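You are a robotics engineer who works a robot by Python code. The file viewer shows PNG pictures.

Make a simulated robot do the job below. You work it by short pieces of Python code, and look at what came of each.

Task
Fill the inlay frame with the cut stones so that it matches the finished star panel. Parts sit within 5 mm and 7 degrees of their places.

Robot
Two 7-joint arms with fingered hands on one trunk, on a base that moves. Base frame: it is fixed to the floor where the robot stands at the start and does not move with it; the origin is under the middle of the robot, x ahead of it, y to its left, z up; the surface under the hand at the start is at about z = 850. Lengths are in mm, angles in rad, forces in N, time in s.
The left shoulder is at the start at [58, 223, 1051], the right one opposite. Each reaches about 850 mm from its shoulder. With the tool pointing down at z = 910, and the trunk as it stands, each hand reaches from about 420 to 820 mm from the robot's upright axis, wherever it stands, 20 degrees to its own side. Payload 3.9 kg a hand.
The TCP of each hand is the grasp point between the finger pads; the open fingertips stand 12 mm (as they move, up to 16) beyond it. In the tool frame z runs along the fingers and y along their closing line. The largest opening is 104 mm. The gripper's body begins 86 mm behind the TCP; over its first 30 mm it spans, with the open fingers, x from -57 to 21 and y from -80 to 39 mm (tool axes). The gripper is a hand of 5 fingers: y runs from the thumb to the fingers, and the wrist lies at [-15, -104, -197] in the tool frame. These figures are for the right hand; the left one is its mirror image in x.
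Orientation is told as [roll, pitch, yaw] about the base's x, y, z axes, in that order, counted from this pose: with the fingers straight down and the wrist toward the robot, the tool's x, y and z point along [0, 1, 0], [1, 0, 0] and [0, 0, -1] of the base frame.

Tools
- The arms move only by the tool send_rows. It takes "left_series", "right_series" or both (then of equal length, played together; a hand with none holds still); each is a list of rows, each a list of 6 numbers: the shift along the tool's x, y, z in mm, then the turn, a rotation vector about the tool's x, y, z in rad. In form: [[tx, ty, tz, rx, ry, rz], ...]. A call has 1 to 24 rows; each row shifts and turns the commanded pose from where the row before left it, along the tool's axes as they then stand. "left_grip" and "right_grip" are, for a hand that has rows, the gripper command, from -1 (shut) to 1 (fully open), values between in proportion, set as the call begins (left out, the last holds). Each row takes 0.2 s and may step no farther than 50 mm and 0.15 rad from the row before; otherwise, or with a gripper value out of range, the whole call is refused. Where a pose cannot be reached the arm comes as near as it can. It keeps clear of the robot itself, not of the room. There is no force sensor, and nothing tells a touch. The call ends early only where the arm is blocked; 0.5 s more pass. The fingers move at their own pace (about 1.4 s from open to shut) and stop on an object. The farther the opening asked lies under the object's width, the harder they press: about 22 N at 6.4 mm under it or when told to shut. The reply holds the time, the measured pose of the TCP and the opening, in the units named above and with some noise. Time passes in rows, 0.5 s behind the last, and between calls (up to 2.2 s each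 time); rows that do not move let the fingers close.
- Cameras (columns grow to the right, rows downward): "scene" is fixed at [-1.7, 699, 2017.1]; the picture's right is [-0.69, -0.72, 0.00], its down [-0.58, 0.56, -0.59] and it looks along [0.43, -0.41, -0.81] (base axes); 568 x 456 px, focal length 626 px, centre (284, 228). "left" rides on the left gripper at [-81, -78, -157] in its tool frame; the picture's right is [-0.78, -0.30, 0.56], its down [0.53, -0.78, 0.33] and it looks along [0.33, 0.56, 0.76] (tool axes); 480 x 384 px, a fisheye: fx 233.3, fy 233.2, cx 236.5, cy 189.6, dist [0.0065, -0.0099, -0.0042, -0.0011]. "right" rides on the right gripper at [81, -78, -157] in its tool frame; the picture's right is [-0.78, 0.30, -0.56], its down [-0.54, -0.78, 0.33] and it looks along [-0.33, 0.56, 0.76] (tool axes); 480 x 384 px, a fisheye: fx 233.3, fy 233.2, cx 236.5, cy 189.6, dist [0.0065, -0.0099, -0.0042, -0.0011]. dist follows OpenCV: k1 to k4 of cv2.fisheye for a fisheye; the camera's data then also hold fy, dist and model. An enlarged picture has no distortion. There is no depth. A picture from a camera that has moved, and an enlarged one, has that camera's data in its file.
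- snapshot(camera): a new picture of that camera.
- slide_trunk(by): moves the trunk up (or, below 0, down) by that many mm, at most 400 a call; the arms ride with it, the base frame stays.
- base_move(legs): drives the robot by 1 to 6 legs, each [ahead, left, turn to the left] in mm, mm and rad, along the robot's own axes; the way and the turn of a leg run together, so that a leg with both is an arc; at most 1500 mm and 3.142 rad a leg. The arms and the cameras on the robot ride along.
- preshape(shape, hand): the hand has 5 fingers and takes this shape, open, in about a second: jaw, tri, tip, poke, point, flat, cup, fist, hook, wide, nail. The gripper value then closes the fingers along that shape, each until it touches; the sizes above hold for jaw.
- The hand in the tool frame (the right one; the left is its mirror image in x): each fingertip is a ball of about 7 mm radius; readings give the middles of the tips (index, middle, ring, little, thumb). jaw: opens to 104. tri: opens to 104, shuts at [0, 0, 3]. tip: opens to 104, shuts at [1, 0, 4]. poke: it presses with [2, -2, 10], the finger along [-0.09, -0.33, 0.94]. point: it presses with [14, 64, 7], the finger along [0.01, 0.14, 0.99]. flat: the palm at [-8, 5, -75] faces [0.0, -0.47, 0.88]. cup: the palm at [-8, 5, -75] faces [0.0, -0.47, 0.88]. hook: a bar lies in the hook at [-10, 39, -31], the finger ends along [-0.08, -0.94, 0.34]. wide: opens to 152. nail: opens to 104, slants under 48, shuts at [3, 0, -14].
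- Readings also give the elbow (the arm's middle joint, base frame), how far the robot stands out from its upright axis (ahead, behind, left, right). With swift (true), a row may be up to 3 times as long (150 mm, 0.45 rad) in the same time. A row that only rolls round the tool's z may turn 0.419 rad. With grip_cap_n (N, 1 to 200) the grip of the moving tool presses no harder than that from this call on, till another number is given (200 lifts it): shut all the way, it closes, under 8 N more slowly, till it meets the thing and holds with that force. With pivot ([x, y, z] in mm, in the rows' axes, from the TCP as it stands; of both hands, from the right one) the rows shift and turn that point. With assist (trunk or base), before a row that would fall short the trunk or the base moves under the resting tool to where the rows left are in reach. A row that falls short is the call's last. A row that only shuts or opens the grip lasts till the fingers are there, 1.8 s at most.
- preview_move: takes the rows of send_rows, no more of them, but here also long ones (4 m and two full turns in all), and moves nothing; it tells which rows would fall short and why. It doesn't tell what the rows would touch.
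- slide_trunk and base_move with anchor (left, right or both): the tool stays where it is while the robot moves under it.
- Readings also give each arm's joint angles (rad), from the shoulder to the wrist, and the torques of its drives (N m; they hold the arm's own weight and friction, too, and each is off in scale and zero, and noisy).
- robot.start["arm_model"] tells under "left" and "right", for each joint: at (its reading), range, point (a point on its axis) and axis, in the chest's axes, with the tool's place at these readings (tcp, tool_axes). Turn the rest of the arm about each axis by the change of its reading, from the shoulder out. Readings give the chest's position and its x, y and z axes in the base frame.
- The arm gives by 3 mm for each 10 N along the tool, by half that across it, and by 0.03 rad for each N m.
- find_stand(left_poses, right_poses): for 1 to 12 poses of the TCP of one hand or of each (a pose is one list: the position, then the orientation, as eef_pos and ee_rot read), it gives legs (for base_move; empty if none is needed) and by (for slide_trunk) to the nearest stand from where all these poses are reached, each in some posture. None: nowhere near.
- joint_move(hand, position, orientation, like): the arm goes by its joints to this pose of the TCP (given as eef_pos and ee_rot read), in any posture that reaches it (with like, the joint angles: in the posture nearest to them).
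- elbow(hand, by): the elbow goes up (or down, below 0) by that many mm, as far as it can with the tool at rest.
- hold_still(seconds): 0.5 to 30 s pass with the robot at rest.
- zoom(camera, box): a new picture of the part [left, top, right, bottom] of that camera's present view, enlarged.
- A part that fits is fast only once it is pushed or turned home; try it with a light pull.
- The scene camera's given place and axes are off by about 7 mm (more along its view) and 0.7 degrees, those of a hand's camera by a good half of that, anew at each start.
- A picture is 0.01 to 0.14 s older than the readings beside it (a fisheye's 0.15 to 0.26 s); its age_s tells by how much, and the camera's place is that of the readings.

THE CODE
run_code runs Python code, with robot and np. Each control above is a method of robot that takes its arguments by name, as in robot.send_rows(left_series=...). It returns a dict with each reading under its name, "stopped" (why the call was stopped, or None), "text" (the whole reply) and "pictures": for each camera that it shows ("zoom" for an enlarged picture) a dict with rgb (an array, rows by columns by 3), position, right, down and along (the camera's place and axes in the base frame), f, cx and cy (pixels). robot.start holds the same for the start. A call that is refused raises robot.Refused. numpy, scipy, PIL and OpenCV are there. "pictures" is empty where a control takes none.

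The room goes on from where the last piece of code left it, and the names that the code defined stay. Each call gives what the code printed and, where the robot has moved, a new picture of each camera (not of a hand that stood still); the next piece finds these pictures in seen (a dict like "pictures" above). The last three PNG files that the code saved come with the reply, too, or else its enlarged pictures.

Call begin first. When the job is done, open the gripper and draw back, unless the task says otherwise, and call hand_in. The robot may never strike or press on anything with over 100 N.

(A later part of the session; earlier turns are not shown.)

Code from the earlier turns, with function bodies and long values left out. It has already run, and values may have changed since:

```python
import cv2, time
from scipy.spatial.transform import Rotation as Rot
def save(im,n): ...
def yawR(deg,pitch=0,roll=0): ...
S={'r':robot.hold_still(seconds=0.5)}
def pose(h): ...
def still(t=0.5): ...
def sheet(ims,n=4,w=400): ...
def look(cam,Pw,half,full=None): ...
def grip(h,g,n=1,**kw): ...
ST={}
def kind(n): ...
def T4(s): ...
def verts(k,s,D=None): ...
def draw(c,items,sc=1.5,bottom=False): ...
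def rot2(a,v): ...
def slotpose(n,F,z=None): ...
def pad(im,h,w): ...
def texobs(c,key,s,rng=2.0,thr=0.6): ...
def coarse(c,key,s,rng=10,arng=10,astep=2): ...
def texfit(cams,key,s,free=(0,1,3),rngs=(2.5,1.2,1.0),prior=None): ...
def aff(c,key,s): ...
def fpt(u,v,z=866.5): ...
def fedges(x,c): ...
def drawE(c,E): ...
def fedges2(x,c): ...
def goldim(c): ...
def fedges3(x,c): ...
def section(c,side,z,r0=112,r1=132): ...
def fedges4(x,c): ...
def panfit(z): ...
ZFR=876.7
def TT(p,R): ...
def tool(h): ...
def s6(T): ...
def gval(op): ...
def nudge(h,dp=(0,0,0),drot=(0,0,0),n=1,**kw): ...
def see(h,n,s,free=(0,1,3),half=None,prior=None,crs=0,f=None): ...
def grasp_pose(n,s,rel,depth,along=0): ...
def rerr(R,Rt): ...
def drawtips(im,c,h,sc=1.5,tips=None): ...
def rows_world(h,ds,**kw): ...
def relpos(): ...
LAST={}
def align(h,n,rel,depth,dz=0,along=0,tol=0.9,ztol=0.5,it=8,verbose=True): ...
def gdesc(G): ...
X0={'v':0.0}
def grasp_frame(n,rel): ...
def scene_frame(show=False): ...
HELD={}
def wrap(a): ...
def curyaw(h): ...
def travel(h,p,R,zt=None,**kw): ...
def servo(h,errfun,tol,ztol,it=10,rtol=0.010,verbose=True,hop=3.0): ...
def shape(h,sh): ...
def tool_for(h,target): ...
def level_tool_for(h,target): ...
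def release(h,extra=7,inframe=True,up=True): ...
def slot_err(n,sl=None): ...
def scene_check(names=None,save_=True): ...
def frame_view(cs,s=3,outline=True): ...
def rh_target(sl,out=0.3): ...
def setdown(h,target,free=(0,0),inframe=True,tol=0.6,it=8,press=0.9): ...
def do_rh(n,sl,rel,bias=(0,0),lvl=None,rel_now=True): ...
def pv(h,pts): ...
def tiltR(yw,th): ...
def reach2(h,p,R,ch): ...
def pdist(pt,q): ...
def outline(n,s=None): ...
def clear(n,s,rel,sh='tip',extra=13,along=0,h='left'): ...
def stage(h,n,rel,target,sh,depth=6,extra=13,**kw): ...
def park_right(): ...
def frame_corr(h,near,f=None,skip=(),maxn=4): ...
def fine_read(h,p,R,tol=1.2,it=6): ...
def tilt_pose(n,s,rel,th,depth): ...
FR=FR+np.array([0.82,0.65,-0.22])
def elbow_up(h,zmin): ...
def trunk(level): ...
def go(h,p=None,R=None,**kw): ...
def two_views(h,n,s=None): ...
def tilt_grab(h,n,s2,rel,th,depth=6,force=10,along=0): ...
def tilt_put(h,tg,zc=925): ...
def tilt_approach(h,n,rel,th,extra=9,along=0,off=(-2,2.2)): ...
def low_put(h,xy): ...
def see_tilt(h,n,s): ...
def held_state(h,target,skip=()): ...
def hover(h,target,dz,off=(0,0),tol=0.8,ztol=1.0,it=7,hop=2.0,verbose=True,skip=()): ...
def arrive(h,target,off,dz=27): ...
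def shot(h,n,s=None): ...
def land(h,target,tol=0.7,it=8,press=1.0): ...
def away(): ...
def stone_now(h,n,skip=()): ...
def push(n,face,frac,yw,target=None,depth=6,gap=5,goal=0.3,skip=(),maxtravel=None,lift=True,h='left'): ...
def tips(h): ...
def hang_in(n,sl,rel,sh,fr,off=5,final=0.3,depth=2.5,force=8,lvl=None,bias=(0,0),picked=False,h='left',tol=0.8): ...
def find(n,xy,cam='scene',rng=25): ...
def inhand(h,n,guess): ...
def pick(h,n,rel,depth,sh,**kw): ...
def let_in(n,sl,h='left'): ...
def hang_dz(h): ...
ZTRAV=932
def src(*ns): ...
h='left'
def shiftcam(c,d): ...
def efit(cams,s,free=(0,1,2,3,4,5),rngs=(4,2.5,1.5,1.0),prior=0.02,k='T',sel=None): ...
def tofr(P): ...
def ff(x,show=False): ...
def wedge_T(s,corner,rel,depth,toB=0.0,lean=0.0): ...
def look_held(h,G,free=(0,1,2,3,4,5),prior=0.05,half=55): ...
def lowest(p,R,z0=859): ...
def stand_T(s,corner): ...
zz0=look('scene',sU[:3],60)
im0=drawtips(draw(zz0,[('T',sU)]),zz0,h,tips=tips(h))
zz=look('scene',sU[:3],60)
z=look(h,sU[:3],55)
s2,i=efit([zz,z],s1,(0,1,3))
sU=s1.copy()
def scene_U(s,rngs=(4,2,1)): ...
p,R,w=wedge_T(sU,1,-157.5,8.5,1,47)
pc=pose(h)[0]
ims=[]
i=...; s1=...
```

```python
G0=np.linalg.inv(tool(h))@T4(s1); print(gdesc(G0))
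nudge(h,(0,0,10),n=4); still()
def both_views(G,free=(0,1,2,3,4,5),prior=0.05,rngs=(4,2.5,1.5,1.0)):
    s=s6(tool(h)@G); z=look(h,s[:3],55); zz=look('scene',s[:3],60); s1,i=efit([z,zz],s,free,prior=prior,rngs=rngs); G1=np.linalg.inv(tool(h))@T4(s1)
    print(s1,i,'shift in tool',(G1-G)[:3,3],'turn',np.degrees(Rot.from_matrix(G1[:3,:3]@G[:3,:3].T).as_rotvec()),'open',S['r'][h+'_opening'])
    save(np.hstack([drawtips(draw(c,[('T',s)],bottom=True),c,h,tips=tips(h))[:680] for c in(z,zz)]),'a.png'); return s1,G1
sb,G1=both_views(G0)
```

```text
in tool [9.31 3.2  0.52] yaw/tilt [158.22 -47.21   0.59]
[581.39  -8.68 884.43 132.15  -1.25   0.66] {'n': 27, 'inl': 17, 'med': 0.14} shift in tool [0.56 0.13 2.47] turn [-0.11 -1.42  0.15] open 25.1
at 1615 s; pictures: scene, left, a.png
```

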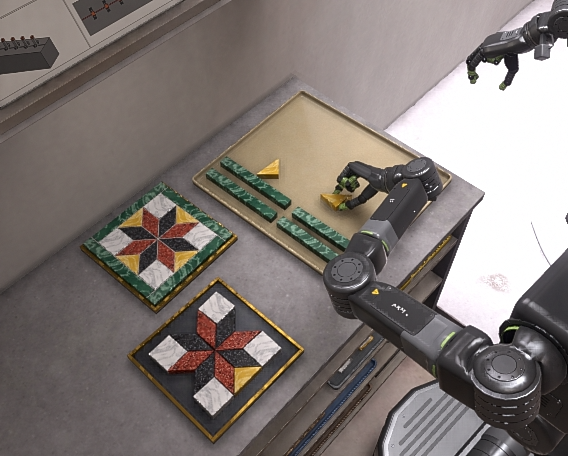

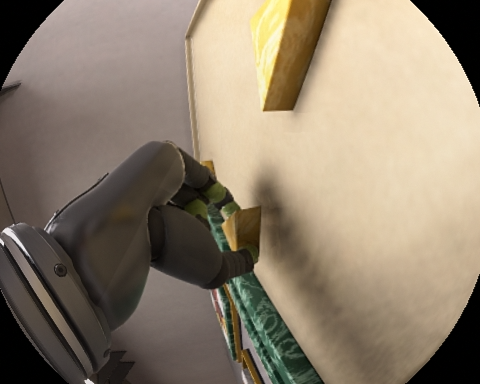

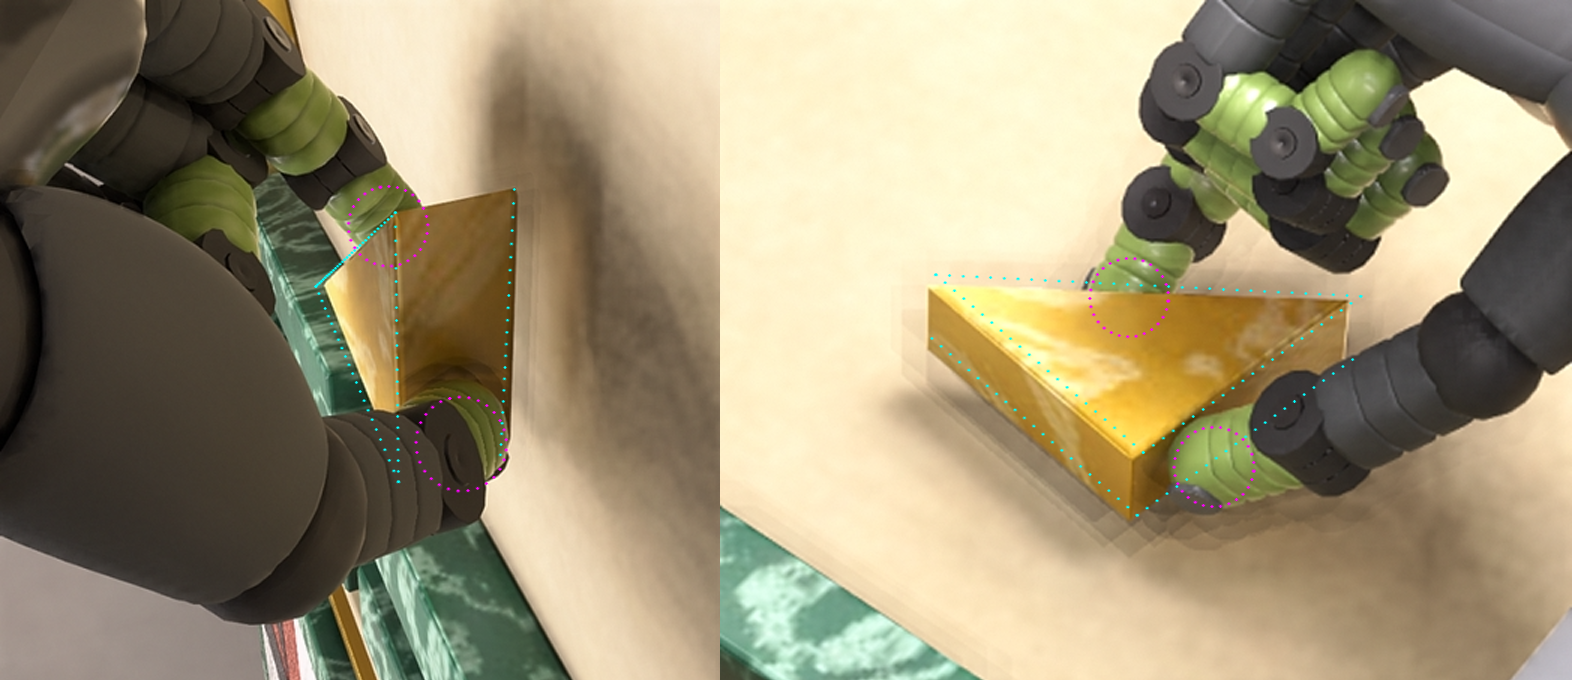

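```python
def roll_path(G,s,d,angs,zedge=862.5):
    tp,bt=verts('T',s); a,b=bt[2],bt[0]; ax=(b-a)/np.linalg.norm(b-a); T0=T4(s)@np.linalg.inv(G); out=[]
    for t in angs:
        M=np.eye(4); M[:3,:3]=Rot.from_rotvec(ax*np.radians(t)).as_matrix(); M[:3,3]=a-M[:3,:3]@a+np.r_[np.array(d)*min(1,t/60),zedge-a[2]]
        T=M@T0; out.append((T[:3,3],T[:3,:3]))
    return out
sflat=np.r_[sb[:4],0,0]
path=roll_path(G1,sflat,(20,-65),[15,30,45,60,75,88],864)
for p,R in path: print(p,lowest(p,R))
print(pv(h,path))
for p,R in path[:3]:
    go(h,p,R,step=10,ang=0.07); print(S['r']['left_elbow'],S['r']['left_opening'])
still(); sb,G2=both_views(G1)
```

```text
[579.76 -27.26 882.46] [(39, 'thumb'), (47, 'idx'), (56, 'knuckle')]
[585.04 -38.04 887.11] [(42, 'thumb'), (59, 'idx'), (64, 'knuckle')]
[590.36 -47.81 890.19] [(43, 'thumb'), (67, 'idx'), (68, 'knuckle')]
[595.71 -57.   891.49] [(40, 'thumb'), (65, 'knuckle'), (66, 'knuckle')]
[596.07 -49.84 890.91] [(34, 'thumb'), (52, 'knuckle'), (54, 'knuckle')]
[596.36 -43.95 888.92] [(26, 'thumb'), (33, 'body'), (36, 'knuckle')]
every row is in reach
[341.2, 226.9, 1015.8] 25.1
[332.3, 250.0, 995.4] 23.4
[323.9, 272.4, 981.9] 23.3
[597.48 -39.34 890.17 129.81 -41.62   6.24] {'n': 22, 'inl': 18, 'med': 0.15} shift in tool [-1.11  0.26  1.11] turn [3.41 1.41 1.85] open 23.2
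at 1619 s; pictures: scene, left, a.png
```

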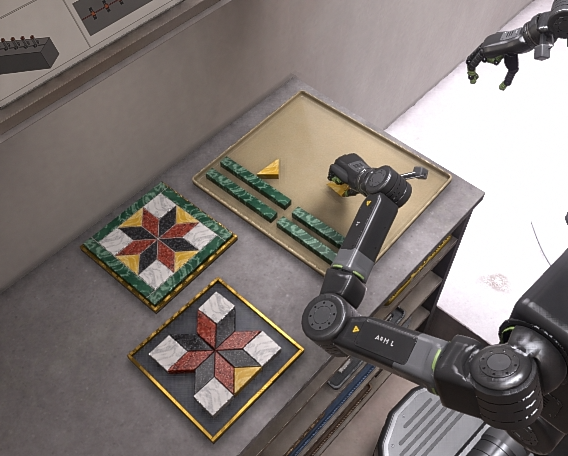

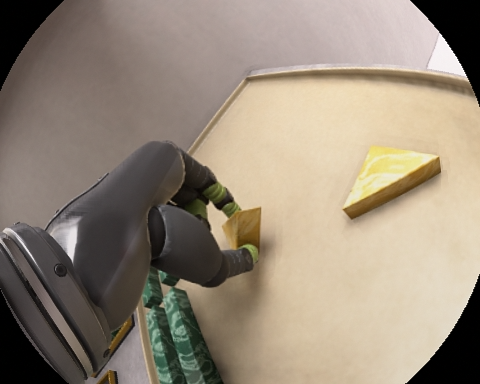

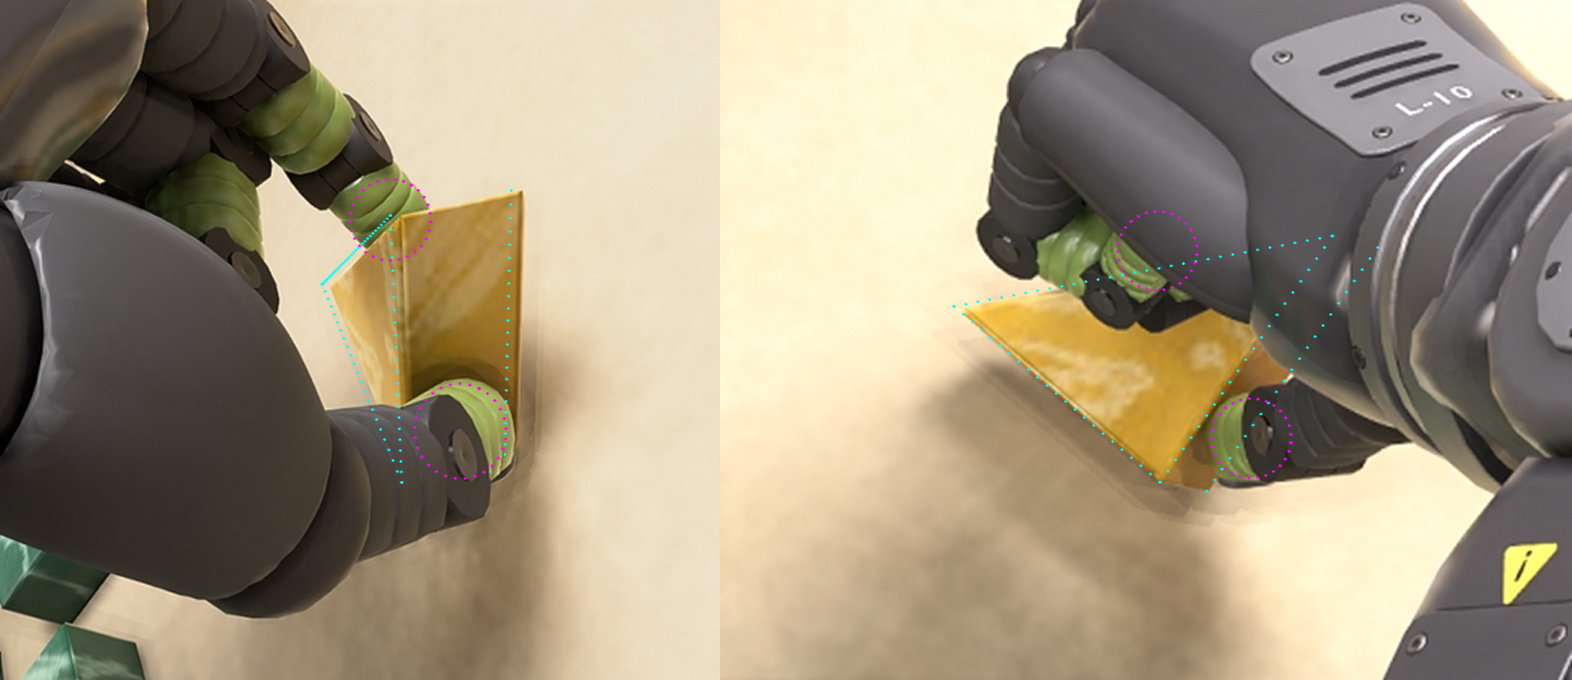

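```python
print(elbow_up(h,1040),S['r']['left_opening'])
for p,R in path[3:]:
    go(h,p,R,step=10,ang=0.07); print(S['r']['left_elbow'],S['r']['left_opening'])
    if S['r']['left_elbow'][2]<995: print(elbow_up(h,1020))
still(); sb,G3=both_views(G2); print(verts('T',sb)); print(S['r']['left_joint angles'],S['r']['left_elbow'])
```

```text
1053.9 22.9
[332.7, 316.6, 1027.2] 22.6
[311.7, 341.9, 997.8] 22.3
[287.2, 352.0, 966.0] 21.6
1037.4
[606.71 -40.57 875.18  66.79 -81.    68.91] {'n': 21, 'inl': 13, 'med': 0.22} shift in tool [ 4.01 -0.82  4.64] turn [ 0.88 -2.47  1.7 ] open 21.6
(array([[589.  , -36.95, 857.74],
       [589.42, -40.05, 910.93],
       [641.71, -44.69, 856.87]]), array([[586.37, -54.73, 856.72],
       [586.79, -57.83, 909.92],
       [639.09, -62.47, 855.86]]))
[1.349, 0.513, -1.627, 1.637, 0.063, -0.536, 2.033] [318.5, 366.6, 1038.2]
at 1626 s; pictures: scene, left, a.png
```

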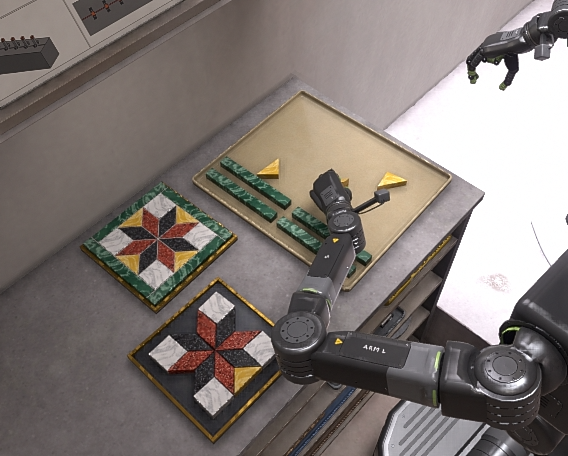

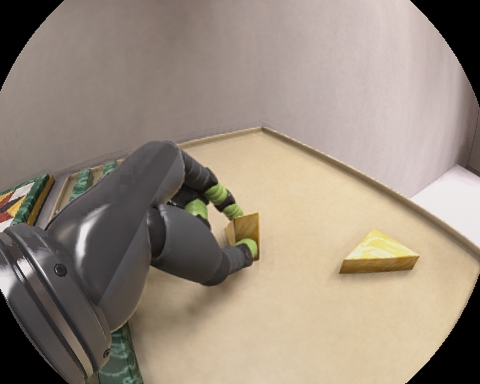

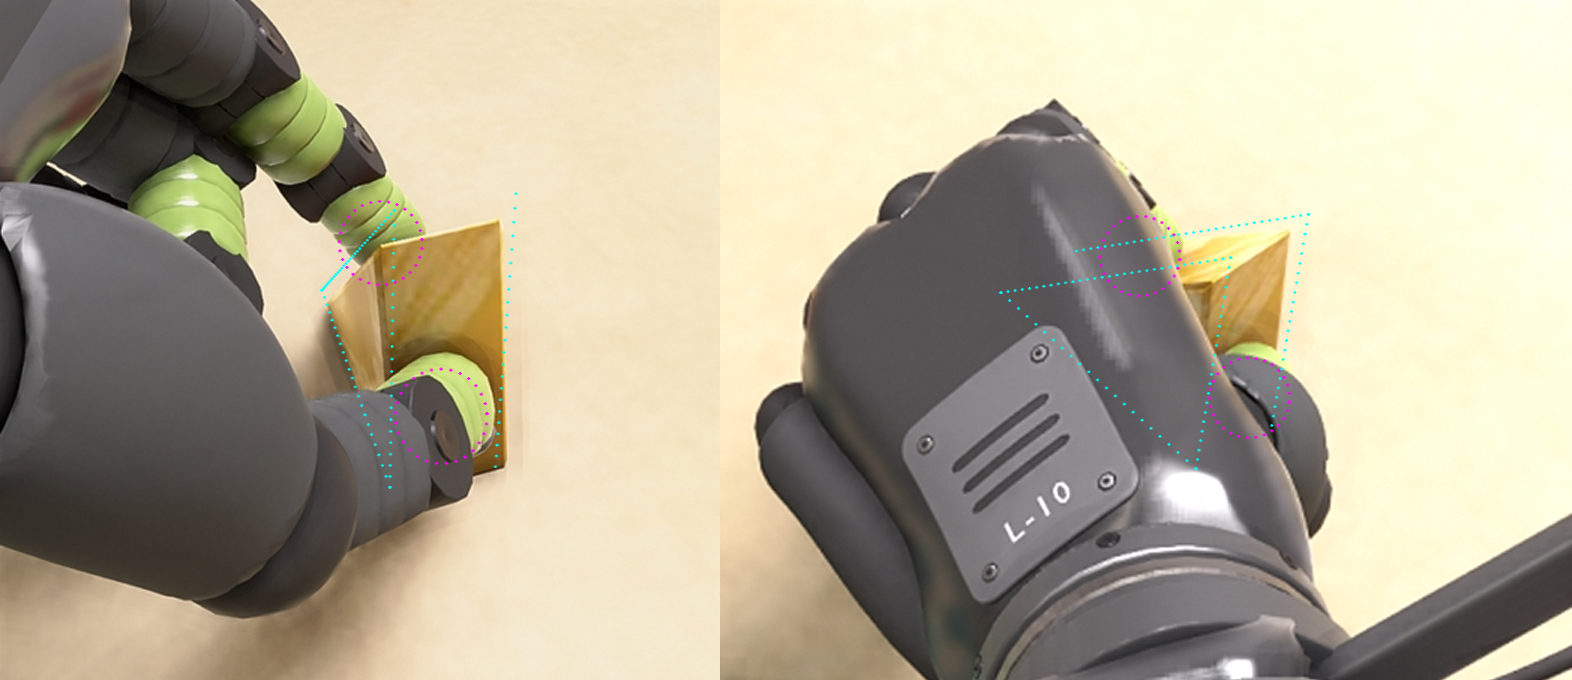

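```python
grip(h,gval(42)); still(); HELD.pop(h,None)
R=pose(h)[1]; nudge(h,-R[:,2]*20+[0,0,12],n=4); nudge(h,(0,0,45),n=3); print(elbow_up(h,1030))
go(h,np.r_[590,-100,985],yawR(-10),step=25,ang=0.1); shape(h,'poke'); still()
zz=look('scene',sb[:3],70); z=look(h,sb[:3],70)
s1,i=efit([z,zz],sb); print(s1,i); print(verts('T',s1))
save(np.hstack([draw(c,[('T',s1)],bottom=True)[:680] for c in(z,zz)]),'a.png'); print(S['r']['left_elbow'],tips(h))
```

```text
1091.6
[607.47 -41.47 875.08  53.82 -85.69  80.85] {'n': 37, 'inl': 26, 'med': 0.22}
(array([[589.87, -39.95, 857.23],
       [589.54, -40.56, 910.51],
       [643.01, -43.91, 857.51]]), array([[588.53, -57.9 , 857.01],
       [588.2 , -58.51, 910.29],
       [641.67, -61.86, 857.29]]))
[344.2, 196.4, 1229.1] [[-1.4, 1.7, 2.9]]
at 1634 s; pictures: scene, left, a.png
```

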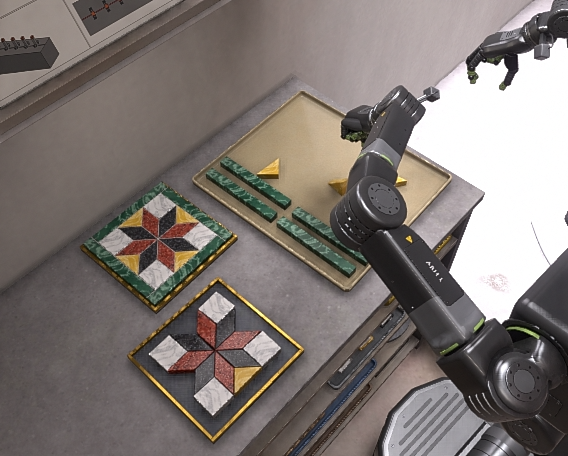

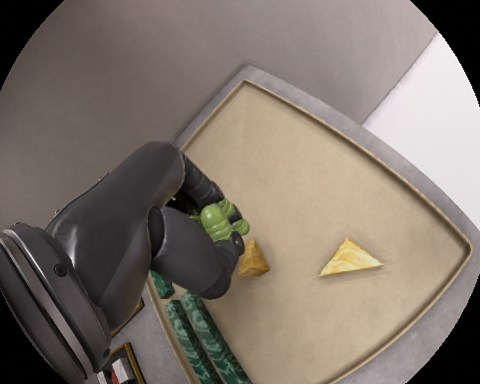

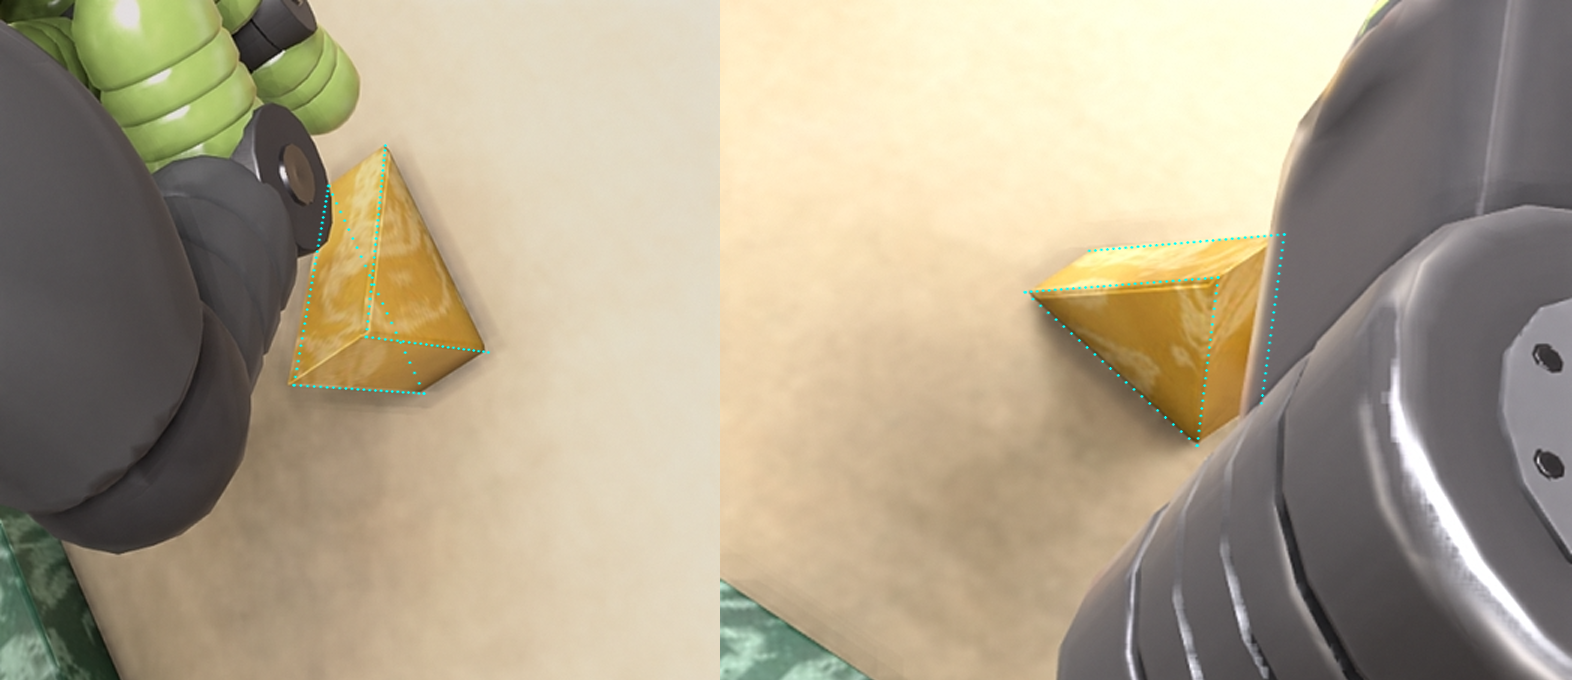

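```python
R=yawR(-5); pb=np.array([594,-73,903.]); p=pb-R@np.array([-1.2,1.5,3.0])
go(h,p+[0,-3,25],R,step=20); still(); go(h,p,R,step=8); still(); print(p-pose(h)[0])
z=look(h,s1[:3],60); im0=drawtips(draw(z,[('T',s1)],bottom=True),z,h,tips=tips(h))
nudge(h,(1.5,22,0),n=14); still(); z=look(h,s1[:3],60); im1=drawtips(draw(z,[]),z,h,tips=tips(h))
nudge(h,(0.7,9,0),n=12); still(1); z=look(h,s1[:3]+[0,20,0],70); im2=drawtips(draw(z,[]),z,h,tips=tips(h))
save(sheet([im0,im1,im2],3,560),'a.png')
```

```text
[0.01 1.03 3.2 ]
at 1645 s; pictures: scene, left, a.png
```

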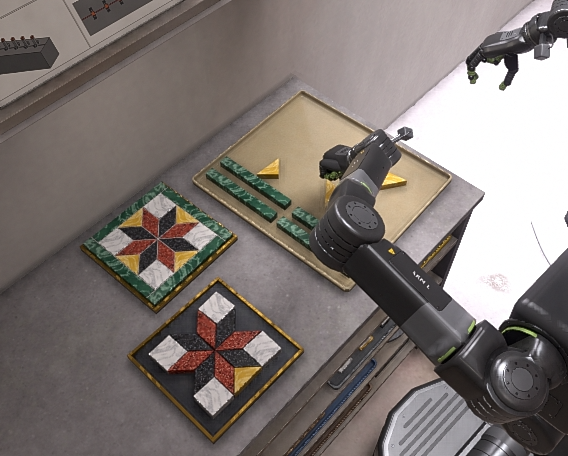

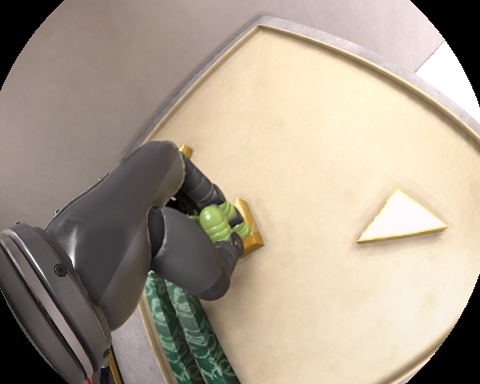

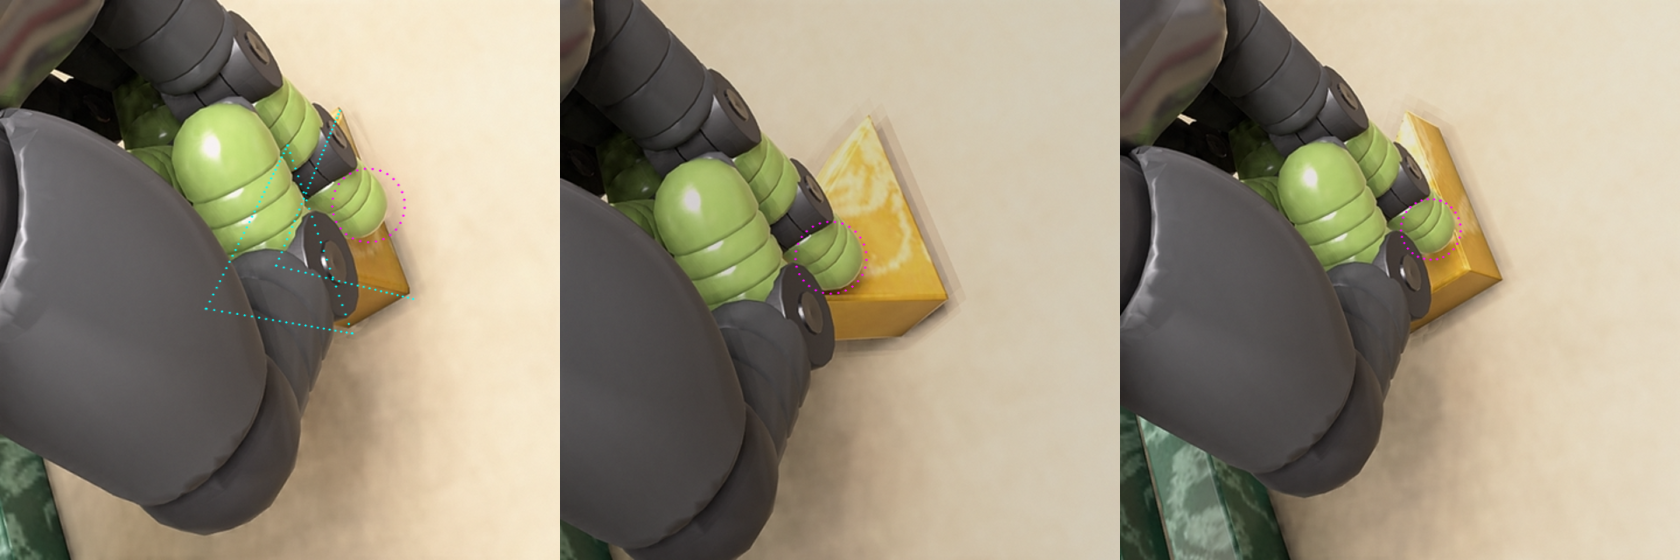

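```python
go(h,np.r_[560,60,960],yawR(0),step=25); still()
z=look(h,np.array([606,-22,877.]),80); save(cv2.resize(z['rgb'],None,fx=1.5,fy=1.5),'a.png')
s,zz=find('T2',np.array([607,-23.]),cam='left',rng=14); ST['T2']=s
print(S['r']['left_elbow'])
```

```text
T2 [ 610.15  -22.74  876.4  -139.4 ] 0.87 {'n': 79, 'of': 88, 'rms': 0.171}
[316.4, 332.2, 1247.1]
at 1647 s; pictures: scene, left, a.png
```

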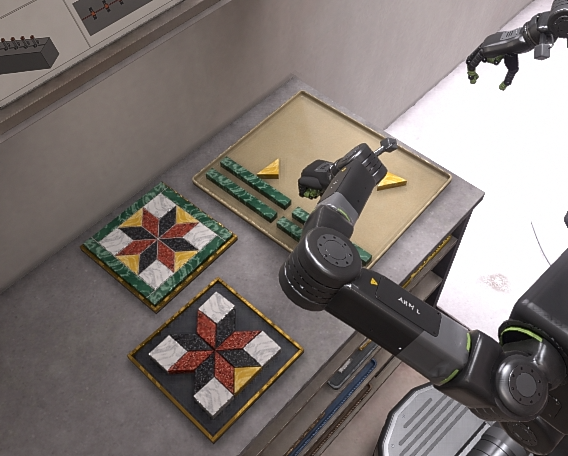

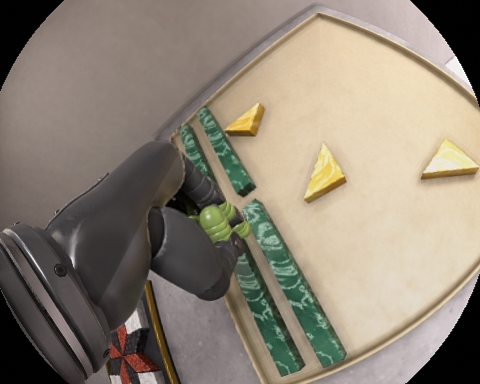

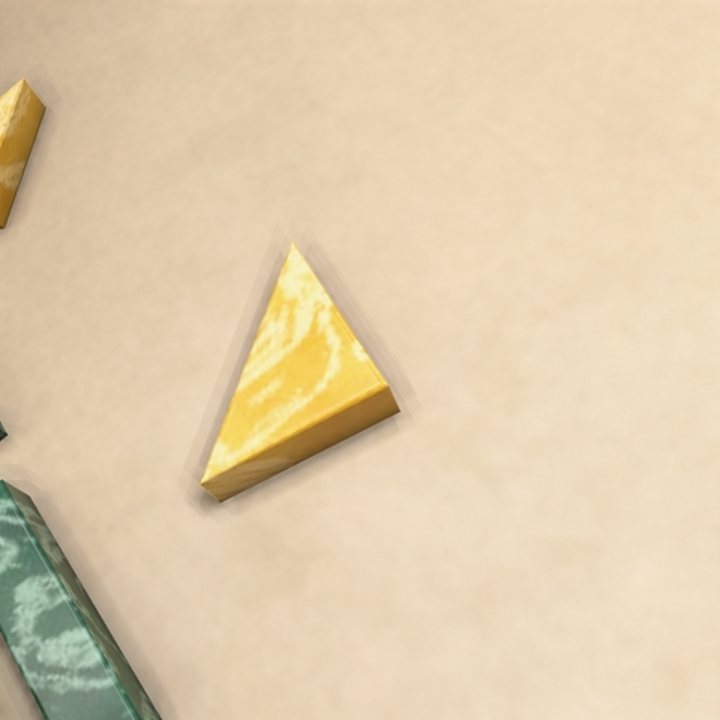

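```python
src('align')
_gf_old=grasp_frame
def grasp_frame(n,rel):
    r=(rel+180)%360-180
    if kind(n)=='T' and min(abs(abs(r)-157.5),abs(abs(r)-22.5))<1:
        corner=1 if (abs(r+157.5)<1 or abs(r-22.5)<1) else -1
        return np.array([1.57,3.59*corner]),30.0
    return _gf_old(n,rel)
def pick2(h,n,rel,depth,sh,force=7,under=14,extra=17,along=0,tol=1.0,ztol=0.8,lift=12):
    X0['v']=0; X0['h']=h
    p0,Ra=pose(h)
    if p0[2]<ZTRAV-5: go(h,np.r_[p0[:2],ZTRAV],Ra,step=20)
    shape(h,sh); p,R,w=grasp_pose(n,ST[n],rel,depth,along)
    t=pv(h,[(np.r_[p[:2],ZTRAV],R),(p,R)]); assert 'every' in t,t
    travel(h,p,R,grip=gval(w+extra),grip_cap_n=force); go(h,p+[0,0,22],R,step=20); still(0.8)
    s,i,z=see(h,n,ST[n],crs=5); assert i['n']>15,i; ST[n]=s
    align(h,n,rel,depth,dz=22,along=along,tol=2,ztol=3,verbose=False)
    p,R,w=grasp_pose(n,ST[n],rel,depth,along); nudge(h,(0,0,p[2]-pose(h)[0][2]),n=3); still()
    align(h,n,rel,depth,along=along,tol=tol,ztol=ztol,verbose=False)
    s1,G0,i=inhand(h,n,np.r_[ST[n],0,0]); zg=pose(h)[0][2]-ST[n][2]
    grip(h,gval(w-under),grip_cap_n=force); still(); print('closed',S['r'][h+'_opening'],tips(h))
    HELD[h]=dict(n=n,G=G0,G0=G0,w=w,zg=zg,zg0=zg,dz=G0[2,3]-zg,rel=rel,bias=float(np.clip(zg-G0[2,3],-1.5,1.5))*0.7)
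    nudge(h,(0,0,lift),n=3); still(); chk(h)
def chk(h):
    H=HELD[h]; n=H['n']; s=s6(tool(h)@H['G'])
    s1,G,i=inhand(h,n,s); H['G']=G; H['zg']=H['zg0']+G[2,3]-H['G0'][2,3]
    print('held',n,gdesc(G),'slip',(G-H['G0'])[:3,3],'depth %.1f'%(3.7-H['zg']),i['n'],'open',S['r'][h+'_opening']); return s1
print(clear('T3',ST['T3'],0,'tri',17))
pick2(h,'T3',0,6.5,'tri'); still(3); s1=chk(h); save(shot(h,'T3',s1),'a.png')
```

```text
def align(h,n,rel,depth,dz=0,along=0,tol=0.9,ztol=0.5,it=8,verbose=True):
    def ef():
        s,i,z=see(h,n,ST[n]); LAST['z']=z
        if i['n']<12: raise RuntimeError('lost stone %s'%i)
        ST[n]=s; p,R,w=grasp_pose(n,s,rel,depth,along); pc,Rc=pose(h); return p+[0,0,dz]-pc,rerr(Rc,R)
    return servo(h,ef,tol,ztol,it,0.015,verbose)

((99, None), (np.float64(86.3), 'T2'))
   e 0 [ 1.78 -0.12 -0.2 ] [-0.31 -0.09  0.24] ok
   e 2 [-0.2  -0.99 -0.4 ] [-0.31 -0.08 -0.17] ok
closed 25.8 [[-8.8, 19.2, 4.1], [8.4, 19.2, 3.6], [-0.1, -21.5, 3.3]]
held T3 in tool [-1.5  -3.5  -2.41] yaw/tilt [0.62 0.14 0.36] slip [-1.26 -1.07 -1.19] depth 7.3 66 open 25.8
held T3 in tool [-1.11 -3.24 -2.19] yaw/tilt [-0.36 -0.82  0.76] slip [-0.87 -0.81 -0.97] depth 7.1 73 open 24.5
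at 1664 s; pictures: scene, left, a.png
```

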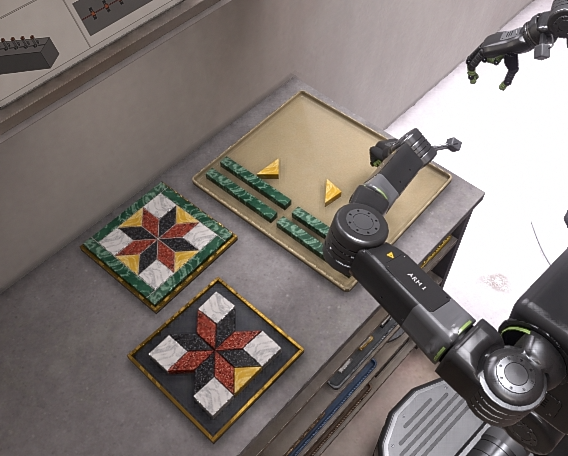

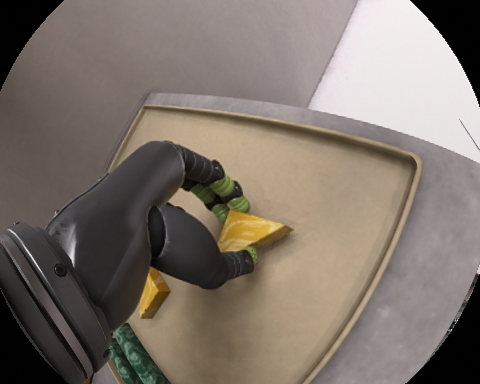

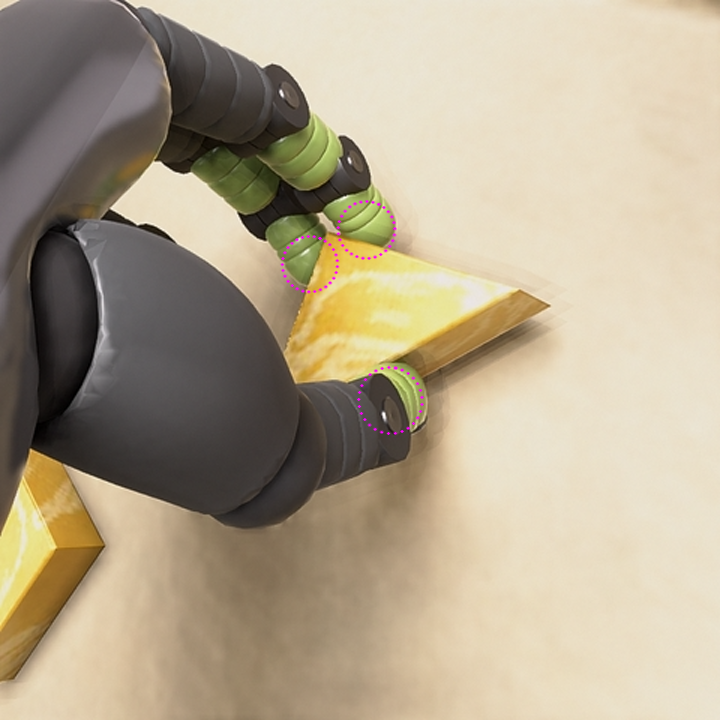

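```python
def hang2(n,sl,fr,off=5,final=0.4,extra=7.6,h='left',tol=0.8,via=None,bias=(0,0)):
    t=slotpose(sl,FR,ZFR); t[:2]+=rot2(FR[2],bias); fr=rot2(FR[2],fr)
    if via is not None:
        travel(h,np.r_[via[:2],ZTRAV],yawR(via[2])); still(); chk(h)
    arrive(h,t,fr*(off+1),dz=29); chk(h); hover(h,t,27,fr*(off+1),tol=1.5,ztol=2,verbose=False); chk(h)
    dz=3.7-HELD[h]['zg']+extra; print('hang',round(dz,1))
    nudge(h,(0,0,-(27-dz)+1.5),n=4); still(); hover(h,t,dz+1,fr*(off*0.6),tol=1.5,ztol=1.5,verbose=False)
    nudge(h,np.r_[-fr*(off*0.6-final)*0.7,0],n=2); nudge(h,(0,0,-1.5),n=2); still()
    hover(h,t,dz-0.5,fr*final,tol=tol,ztol=0.9,it=8,hop=1.5)
    s=LAST['s6']; ST[n]=np.r_[s[:2],ZFR,s[3]]; print('hanging at',slot_err(n,sl),s[2]-ZFR)
    LAST['im0']=shot(h,n); save(LAST['im0'],'a.png')
hang2('T3','Ts1',(0,1),via=(560,230,-45)); print(S['r']['left_elbow'],S['r']['left_joint angles'])
```

```text
held T3 in tool [-0.01 -3.57 -1.5 ] yaw/tilt [0.56 0.13 1.  ] slip [ 0.23 -1.14 -0.28] depth 6.4 72 open 26.3
held T3 in tool [ 0.52 -2.97 -2.93] yaw/tilt [0.52 0.29 1.03] slip [ 0.76 -0.55 -1.71] depth 7.8 49 open 26.0
   e 1 [-0.63  0.84 -1.39] [0.   0.   0.42] ok
   refs [('K1', [0.0, -0.2]), ('S3', [0.0, -0.3]), ('K3', [-0.2, 0.0]), ('R4', [0.1, -0.2])] tilt [1.18 0.42]
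held T3 in tool [ 1.49 -2.82 -3.45] yaw/tilt [ 0.18 -0.63  1.1 ] slip [ 1.73 -0.39 -2.23] depth 8.3 47 open 26.0
hang 15.9
   e 1 [ 0.76 -0.44 -0.13] [0.   0.   0.14] ok
   refs [('R3', [1.2, -1.1]), ('K1', [0.5, -1.0]), ('S3', [0.2, -0.7]), ('R4', [0.3, -1.2])] tilt [ 0.89 -1.44]
   e 0 [ 1.09 -0.89 -1.31] [0.   0.   0.41] 
   e 1 [-1.57  1.49  2.76] [0.   0.   0.66] 
   e 2 [-0.41 -1.13  0.54] [ 0.    0.   -1.59] 
   e 3 [ 1.34 -1.04 -3.39] [0.  0.  0.4] 
   e 4 [-0.13  0.47  0.34] [0.   0.   1.07] 
   e 5 [-0.06 -0.16 -0.9 ] [0.   0.   0.28] ok
   refs [('R3', [2.0, -2.0]), ('K1', [1.2, -1.2]), ('S3', [1.2, -1.2]), ('R4', [1.3, -1.3])] tilt [0.96 1.  ]
hanging at [ 0.07  0.55 -0.28] 16.327324223366986
[211.5, 500.2, 1111.3] [1.548, 1.061, -1.531, 0.721, 2.194, -1.682, -1.85]
at 1689 s; pictures: scene, left, a.png
```

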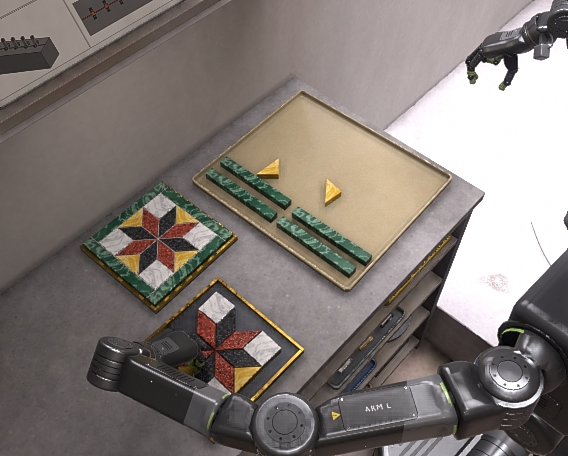

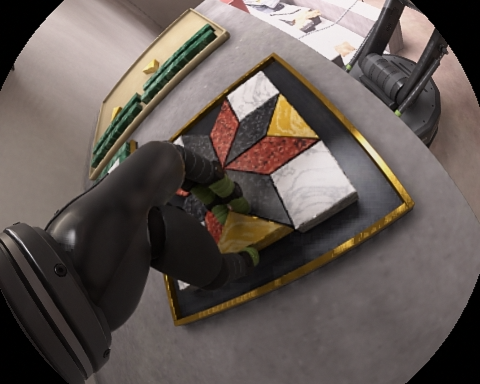

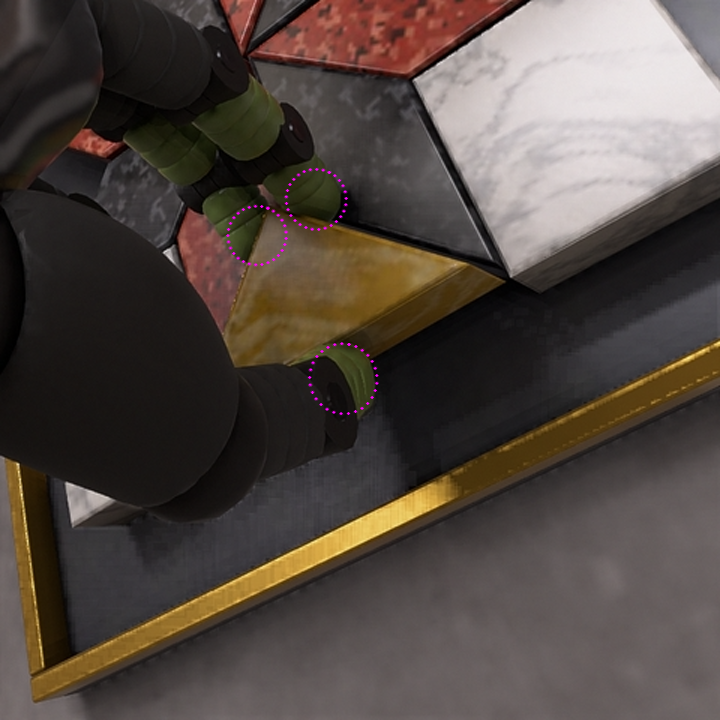

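```python
t=slotpose('Ts1',FR,ZFR); print(pose(h)[0])
dzz=888.0-pose(h)[0][2]; nudge(h,(0,0,dzz),n=3); still(); s=held_state(h,t); ST['T3']=np.r_[s[:2],ZFR,s[3]]; print(pose(h)[0],slot_err('T3','Ts1'),s[2]-ZFR,s[4:],LAST['used'])
LAST['im0']=shot(h,'T3'); save(LAST['im0'],'a.png')
```

```text
[481.5 513.4 888.9]
[480.8 515.3 886.7] [ 0.58 -0.36  0.13] 12.466692290595347 [-0.12 -0.14] [('R3', [0.9, 0.2]), ('K1', [0.2, 1.1]), ('S3', [0.4, 1.0]), ('R4', [0.3, 1.1])]
at 1691 s; pictures: scene, a.png
```

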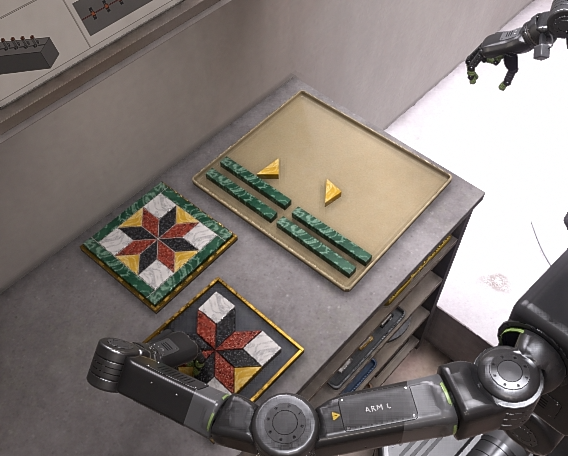

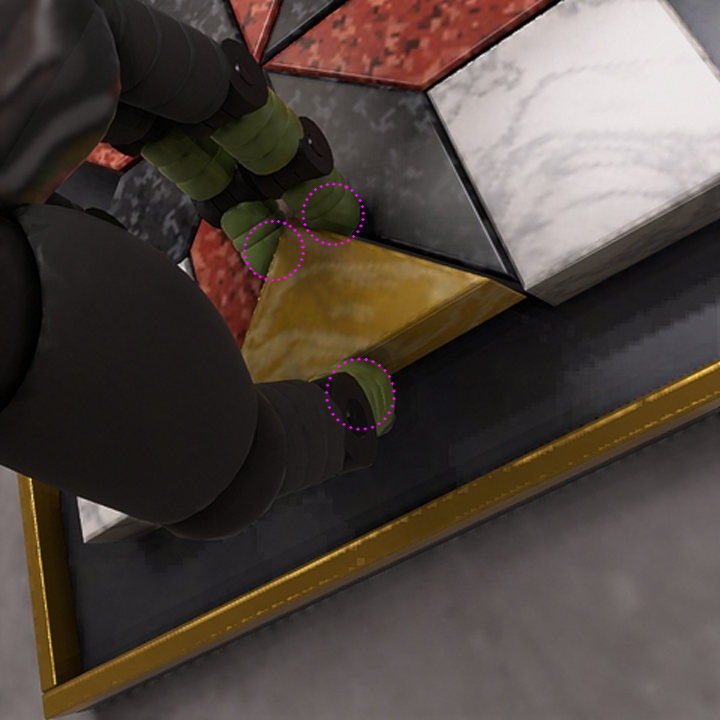

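```python
let_in('T3','Ts1')
```

```text
released T3 moved [-1.36  0.06  0.   -2.19] {'n': 50, 'of': 78, 'rms': 0.177} [('R3', [0.9, 0.2]), ('K1', [0.2, 1.1]), ('S3', [0.4, 1.1]), ('R4', [0.3, 1.2])]
lies [480.66 519.29 876.12 -88.55   1.69   0.66] {'n': 60, 'of': 83, 'rms': 0.18} [-0.77 -0.22 -2.06]
at 1694 s; pictures: scene, left, a.png
```

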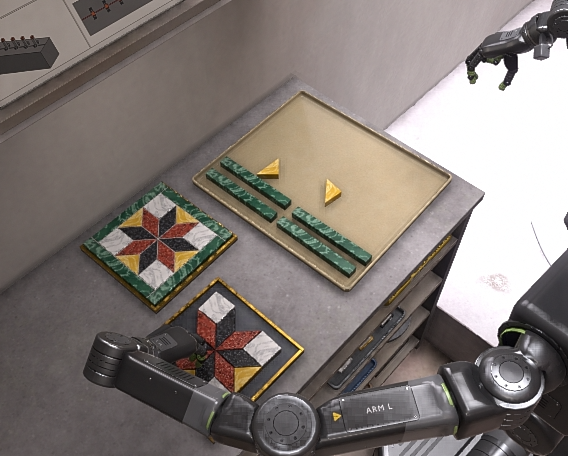

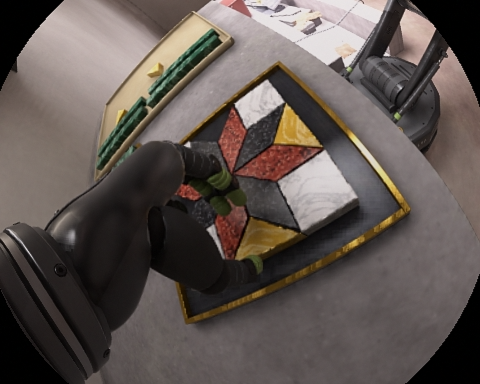

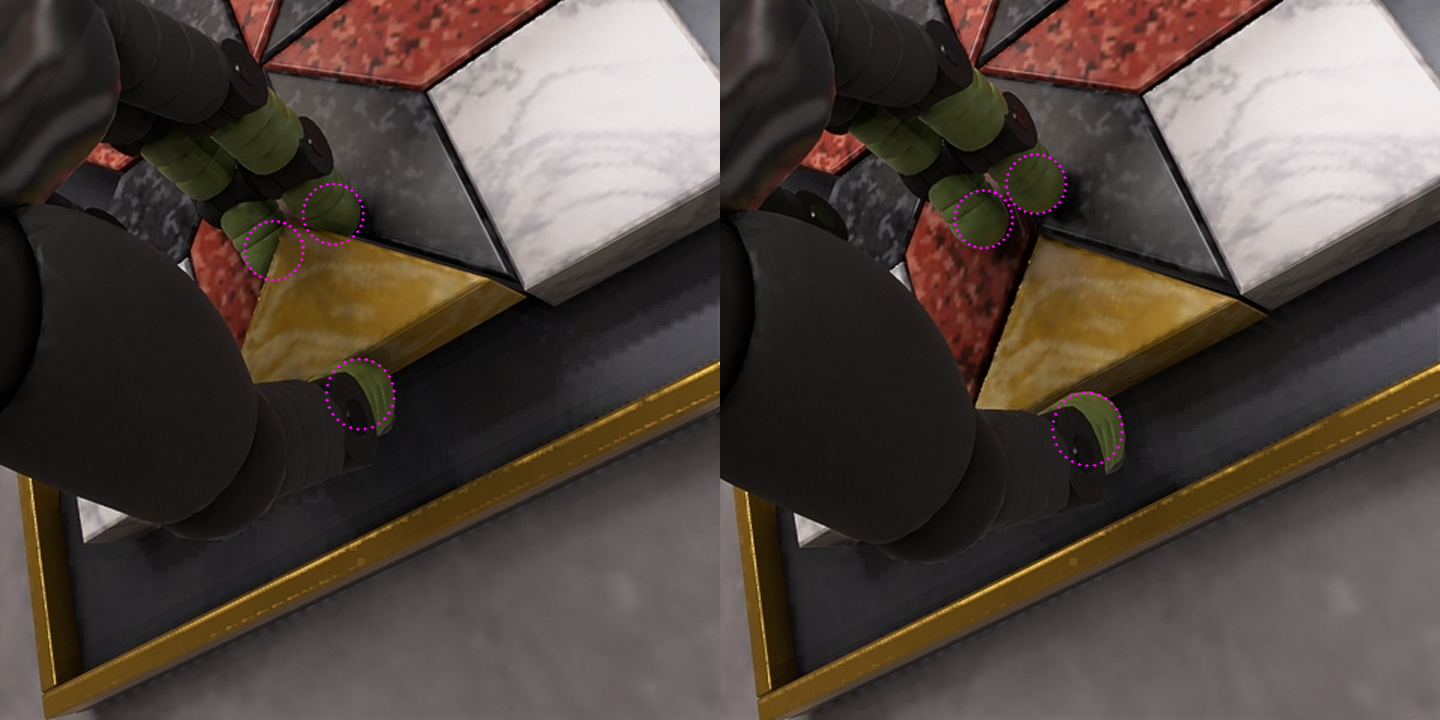

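```python
travel(h,np.r_[560,230,ZTRAV+10],yawR(-30))
pick2(h,'T2',157.5,7.5,'tip',force=8,under=9,extra=14,lift=8); still(4); s1=chk(h); still(4); s1=chk(h); save(shot(h,'T2',s1),'a.png'); print(S['r']['left_elbow'])
```

```text
e 0 [0.3  0.98 0.7 ] [ 0.    0.   -0.16] ok
   e 4 [-0.21  0.48  0.5 ] [ 0.    0.   -0.23] ok
closed 28.6 [[0.0, 20.9, 4.5], [0.7, -20.6, 3.1]]
held T2 in tool [-3.9   4.86 -6.03] yaw/tilt [-158.48   -0.88    1.02] slip [-0.59  3.3   0.5 ] depth 7.5 77 open 27.2
held T2 in tool [-3.9   4.91 -5.96] yaw/tilt [-158.51   -1.02    1.08] slip [-0.6   3.35  0.57] depth 7.4 76 open 27.2
held T2 in tool [-3.91  4.89 -5.99] yaw/tilt [-158.47   -0.94    1.07] slip [-0.6   3.33  0.54] depth 7.5 77 open 27.2
[362.1, 225.3, 1136.1]
at 1724 s; pictures: scene, left, a.png
```

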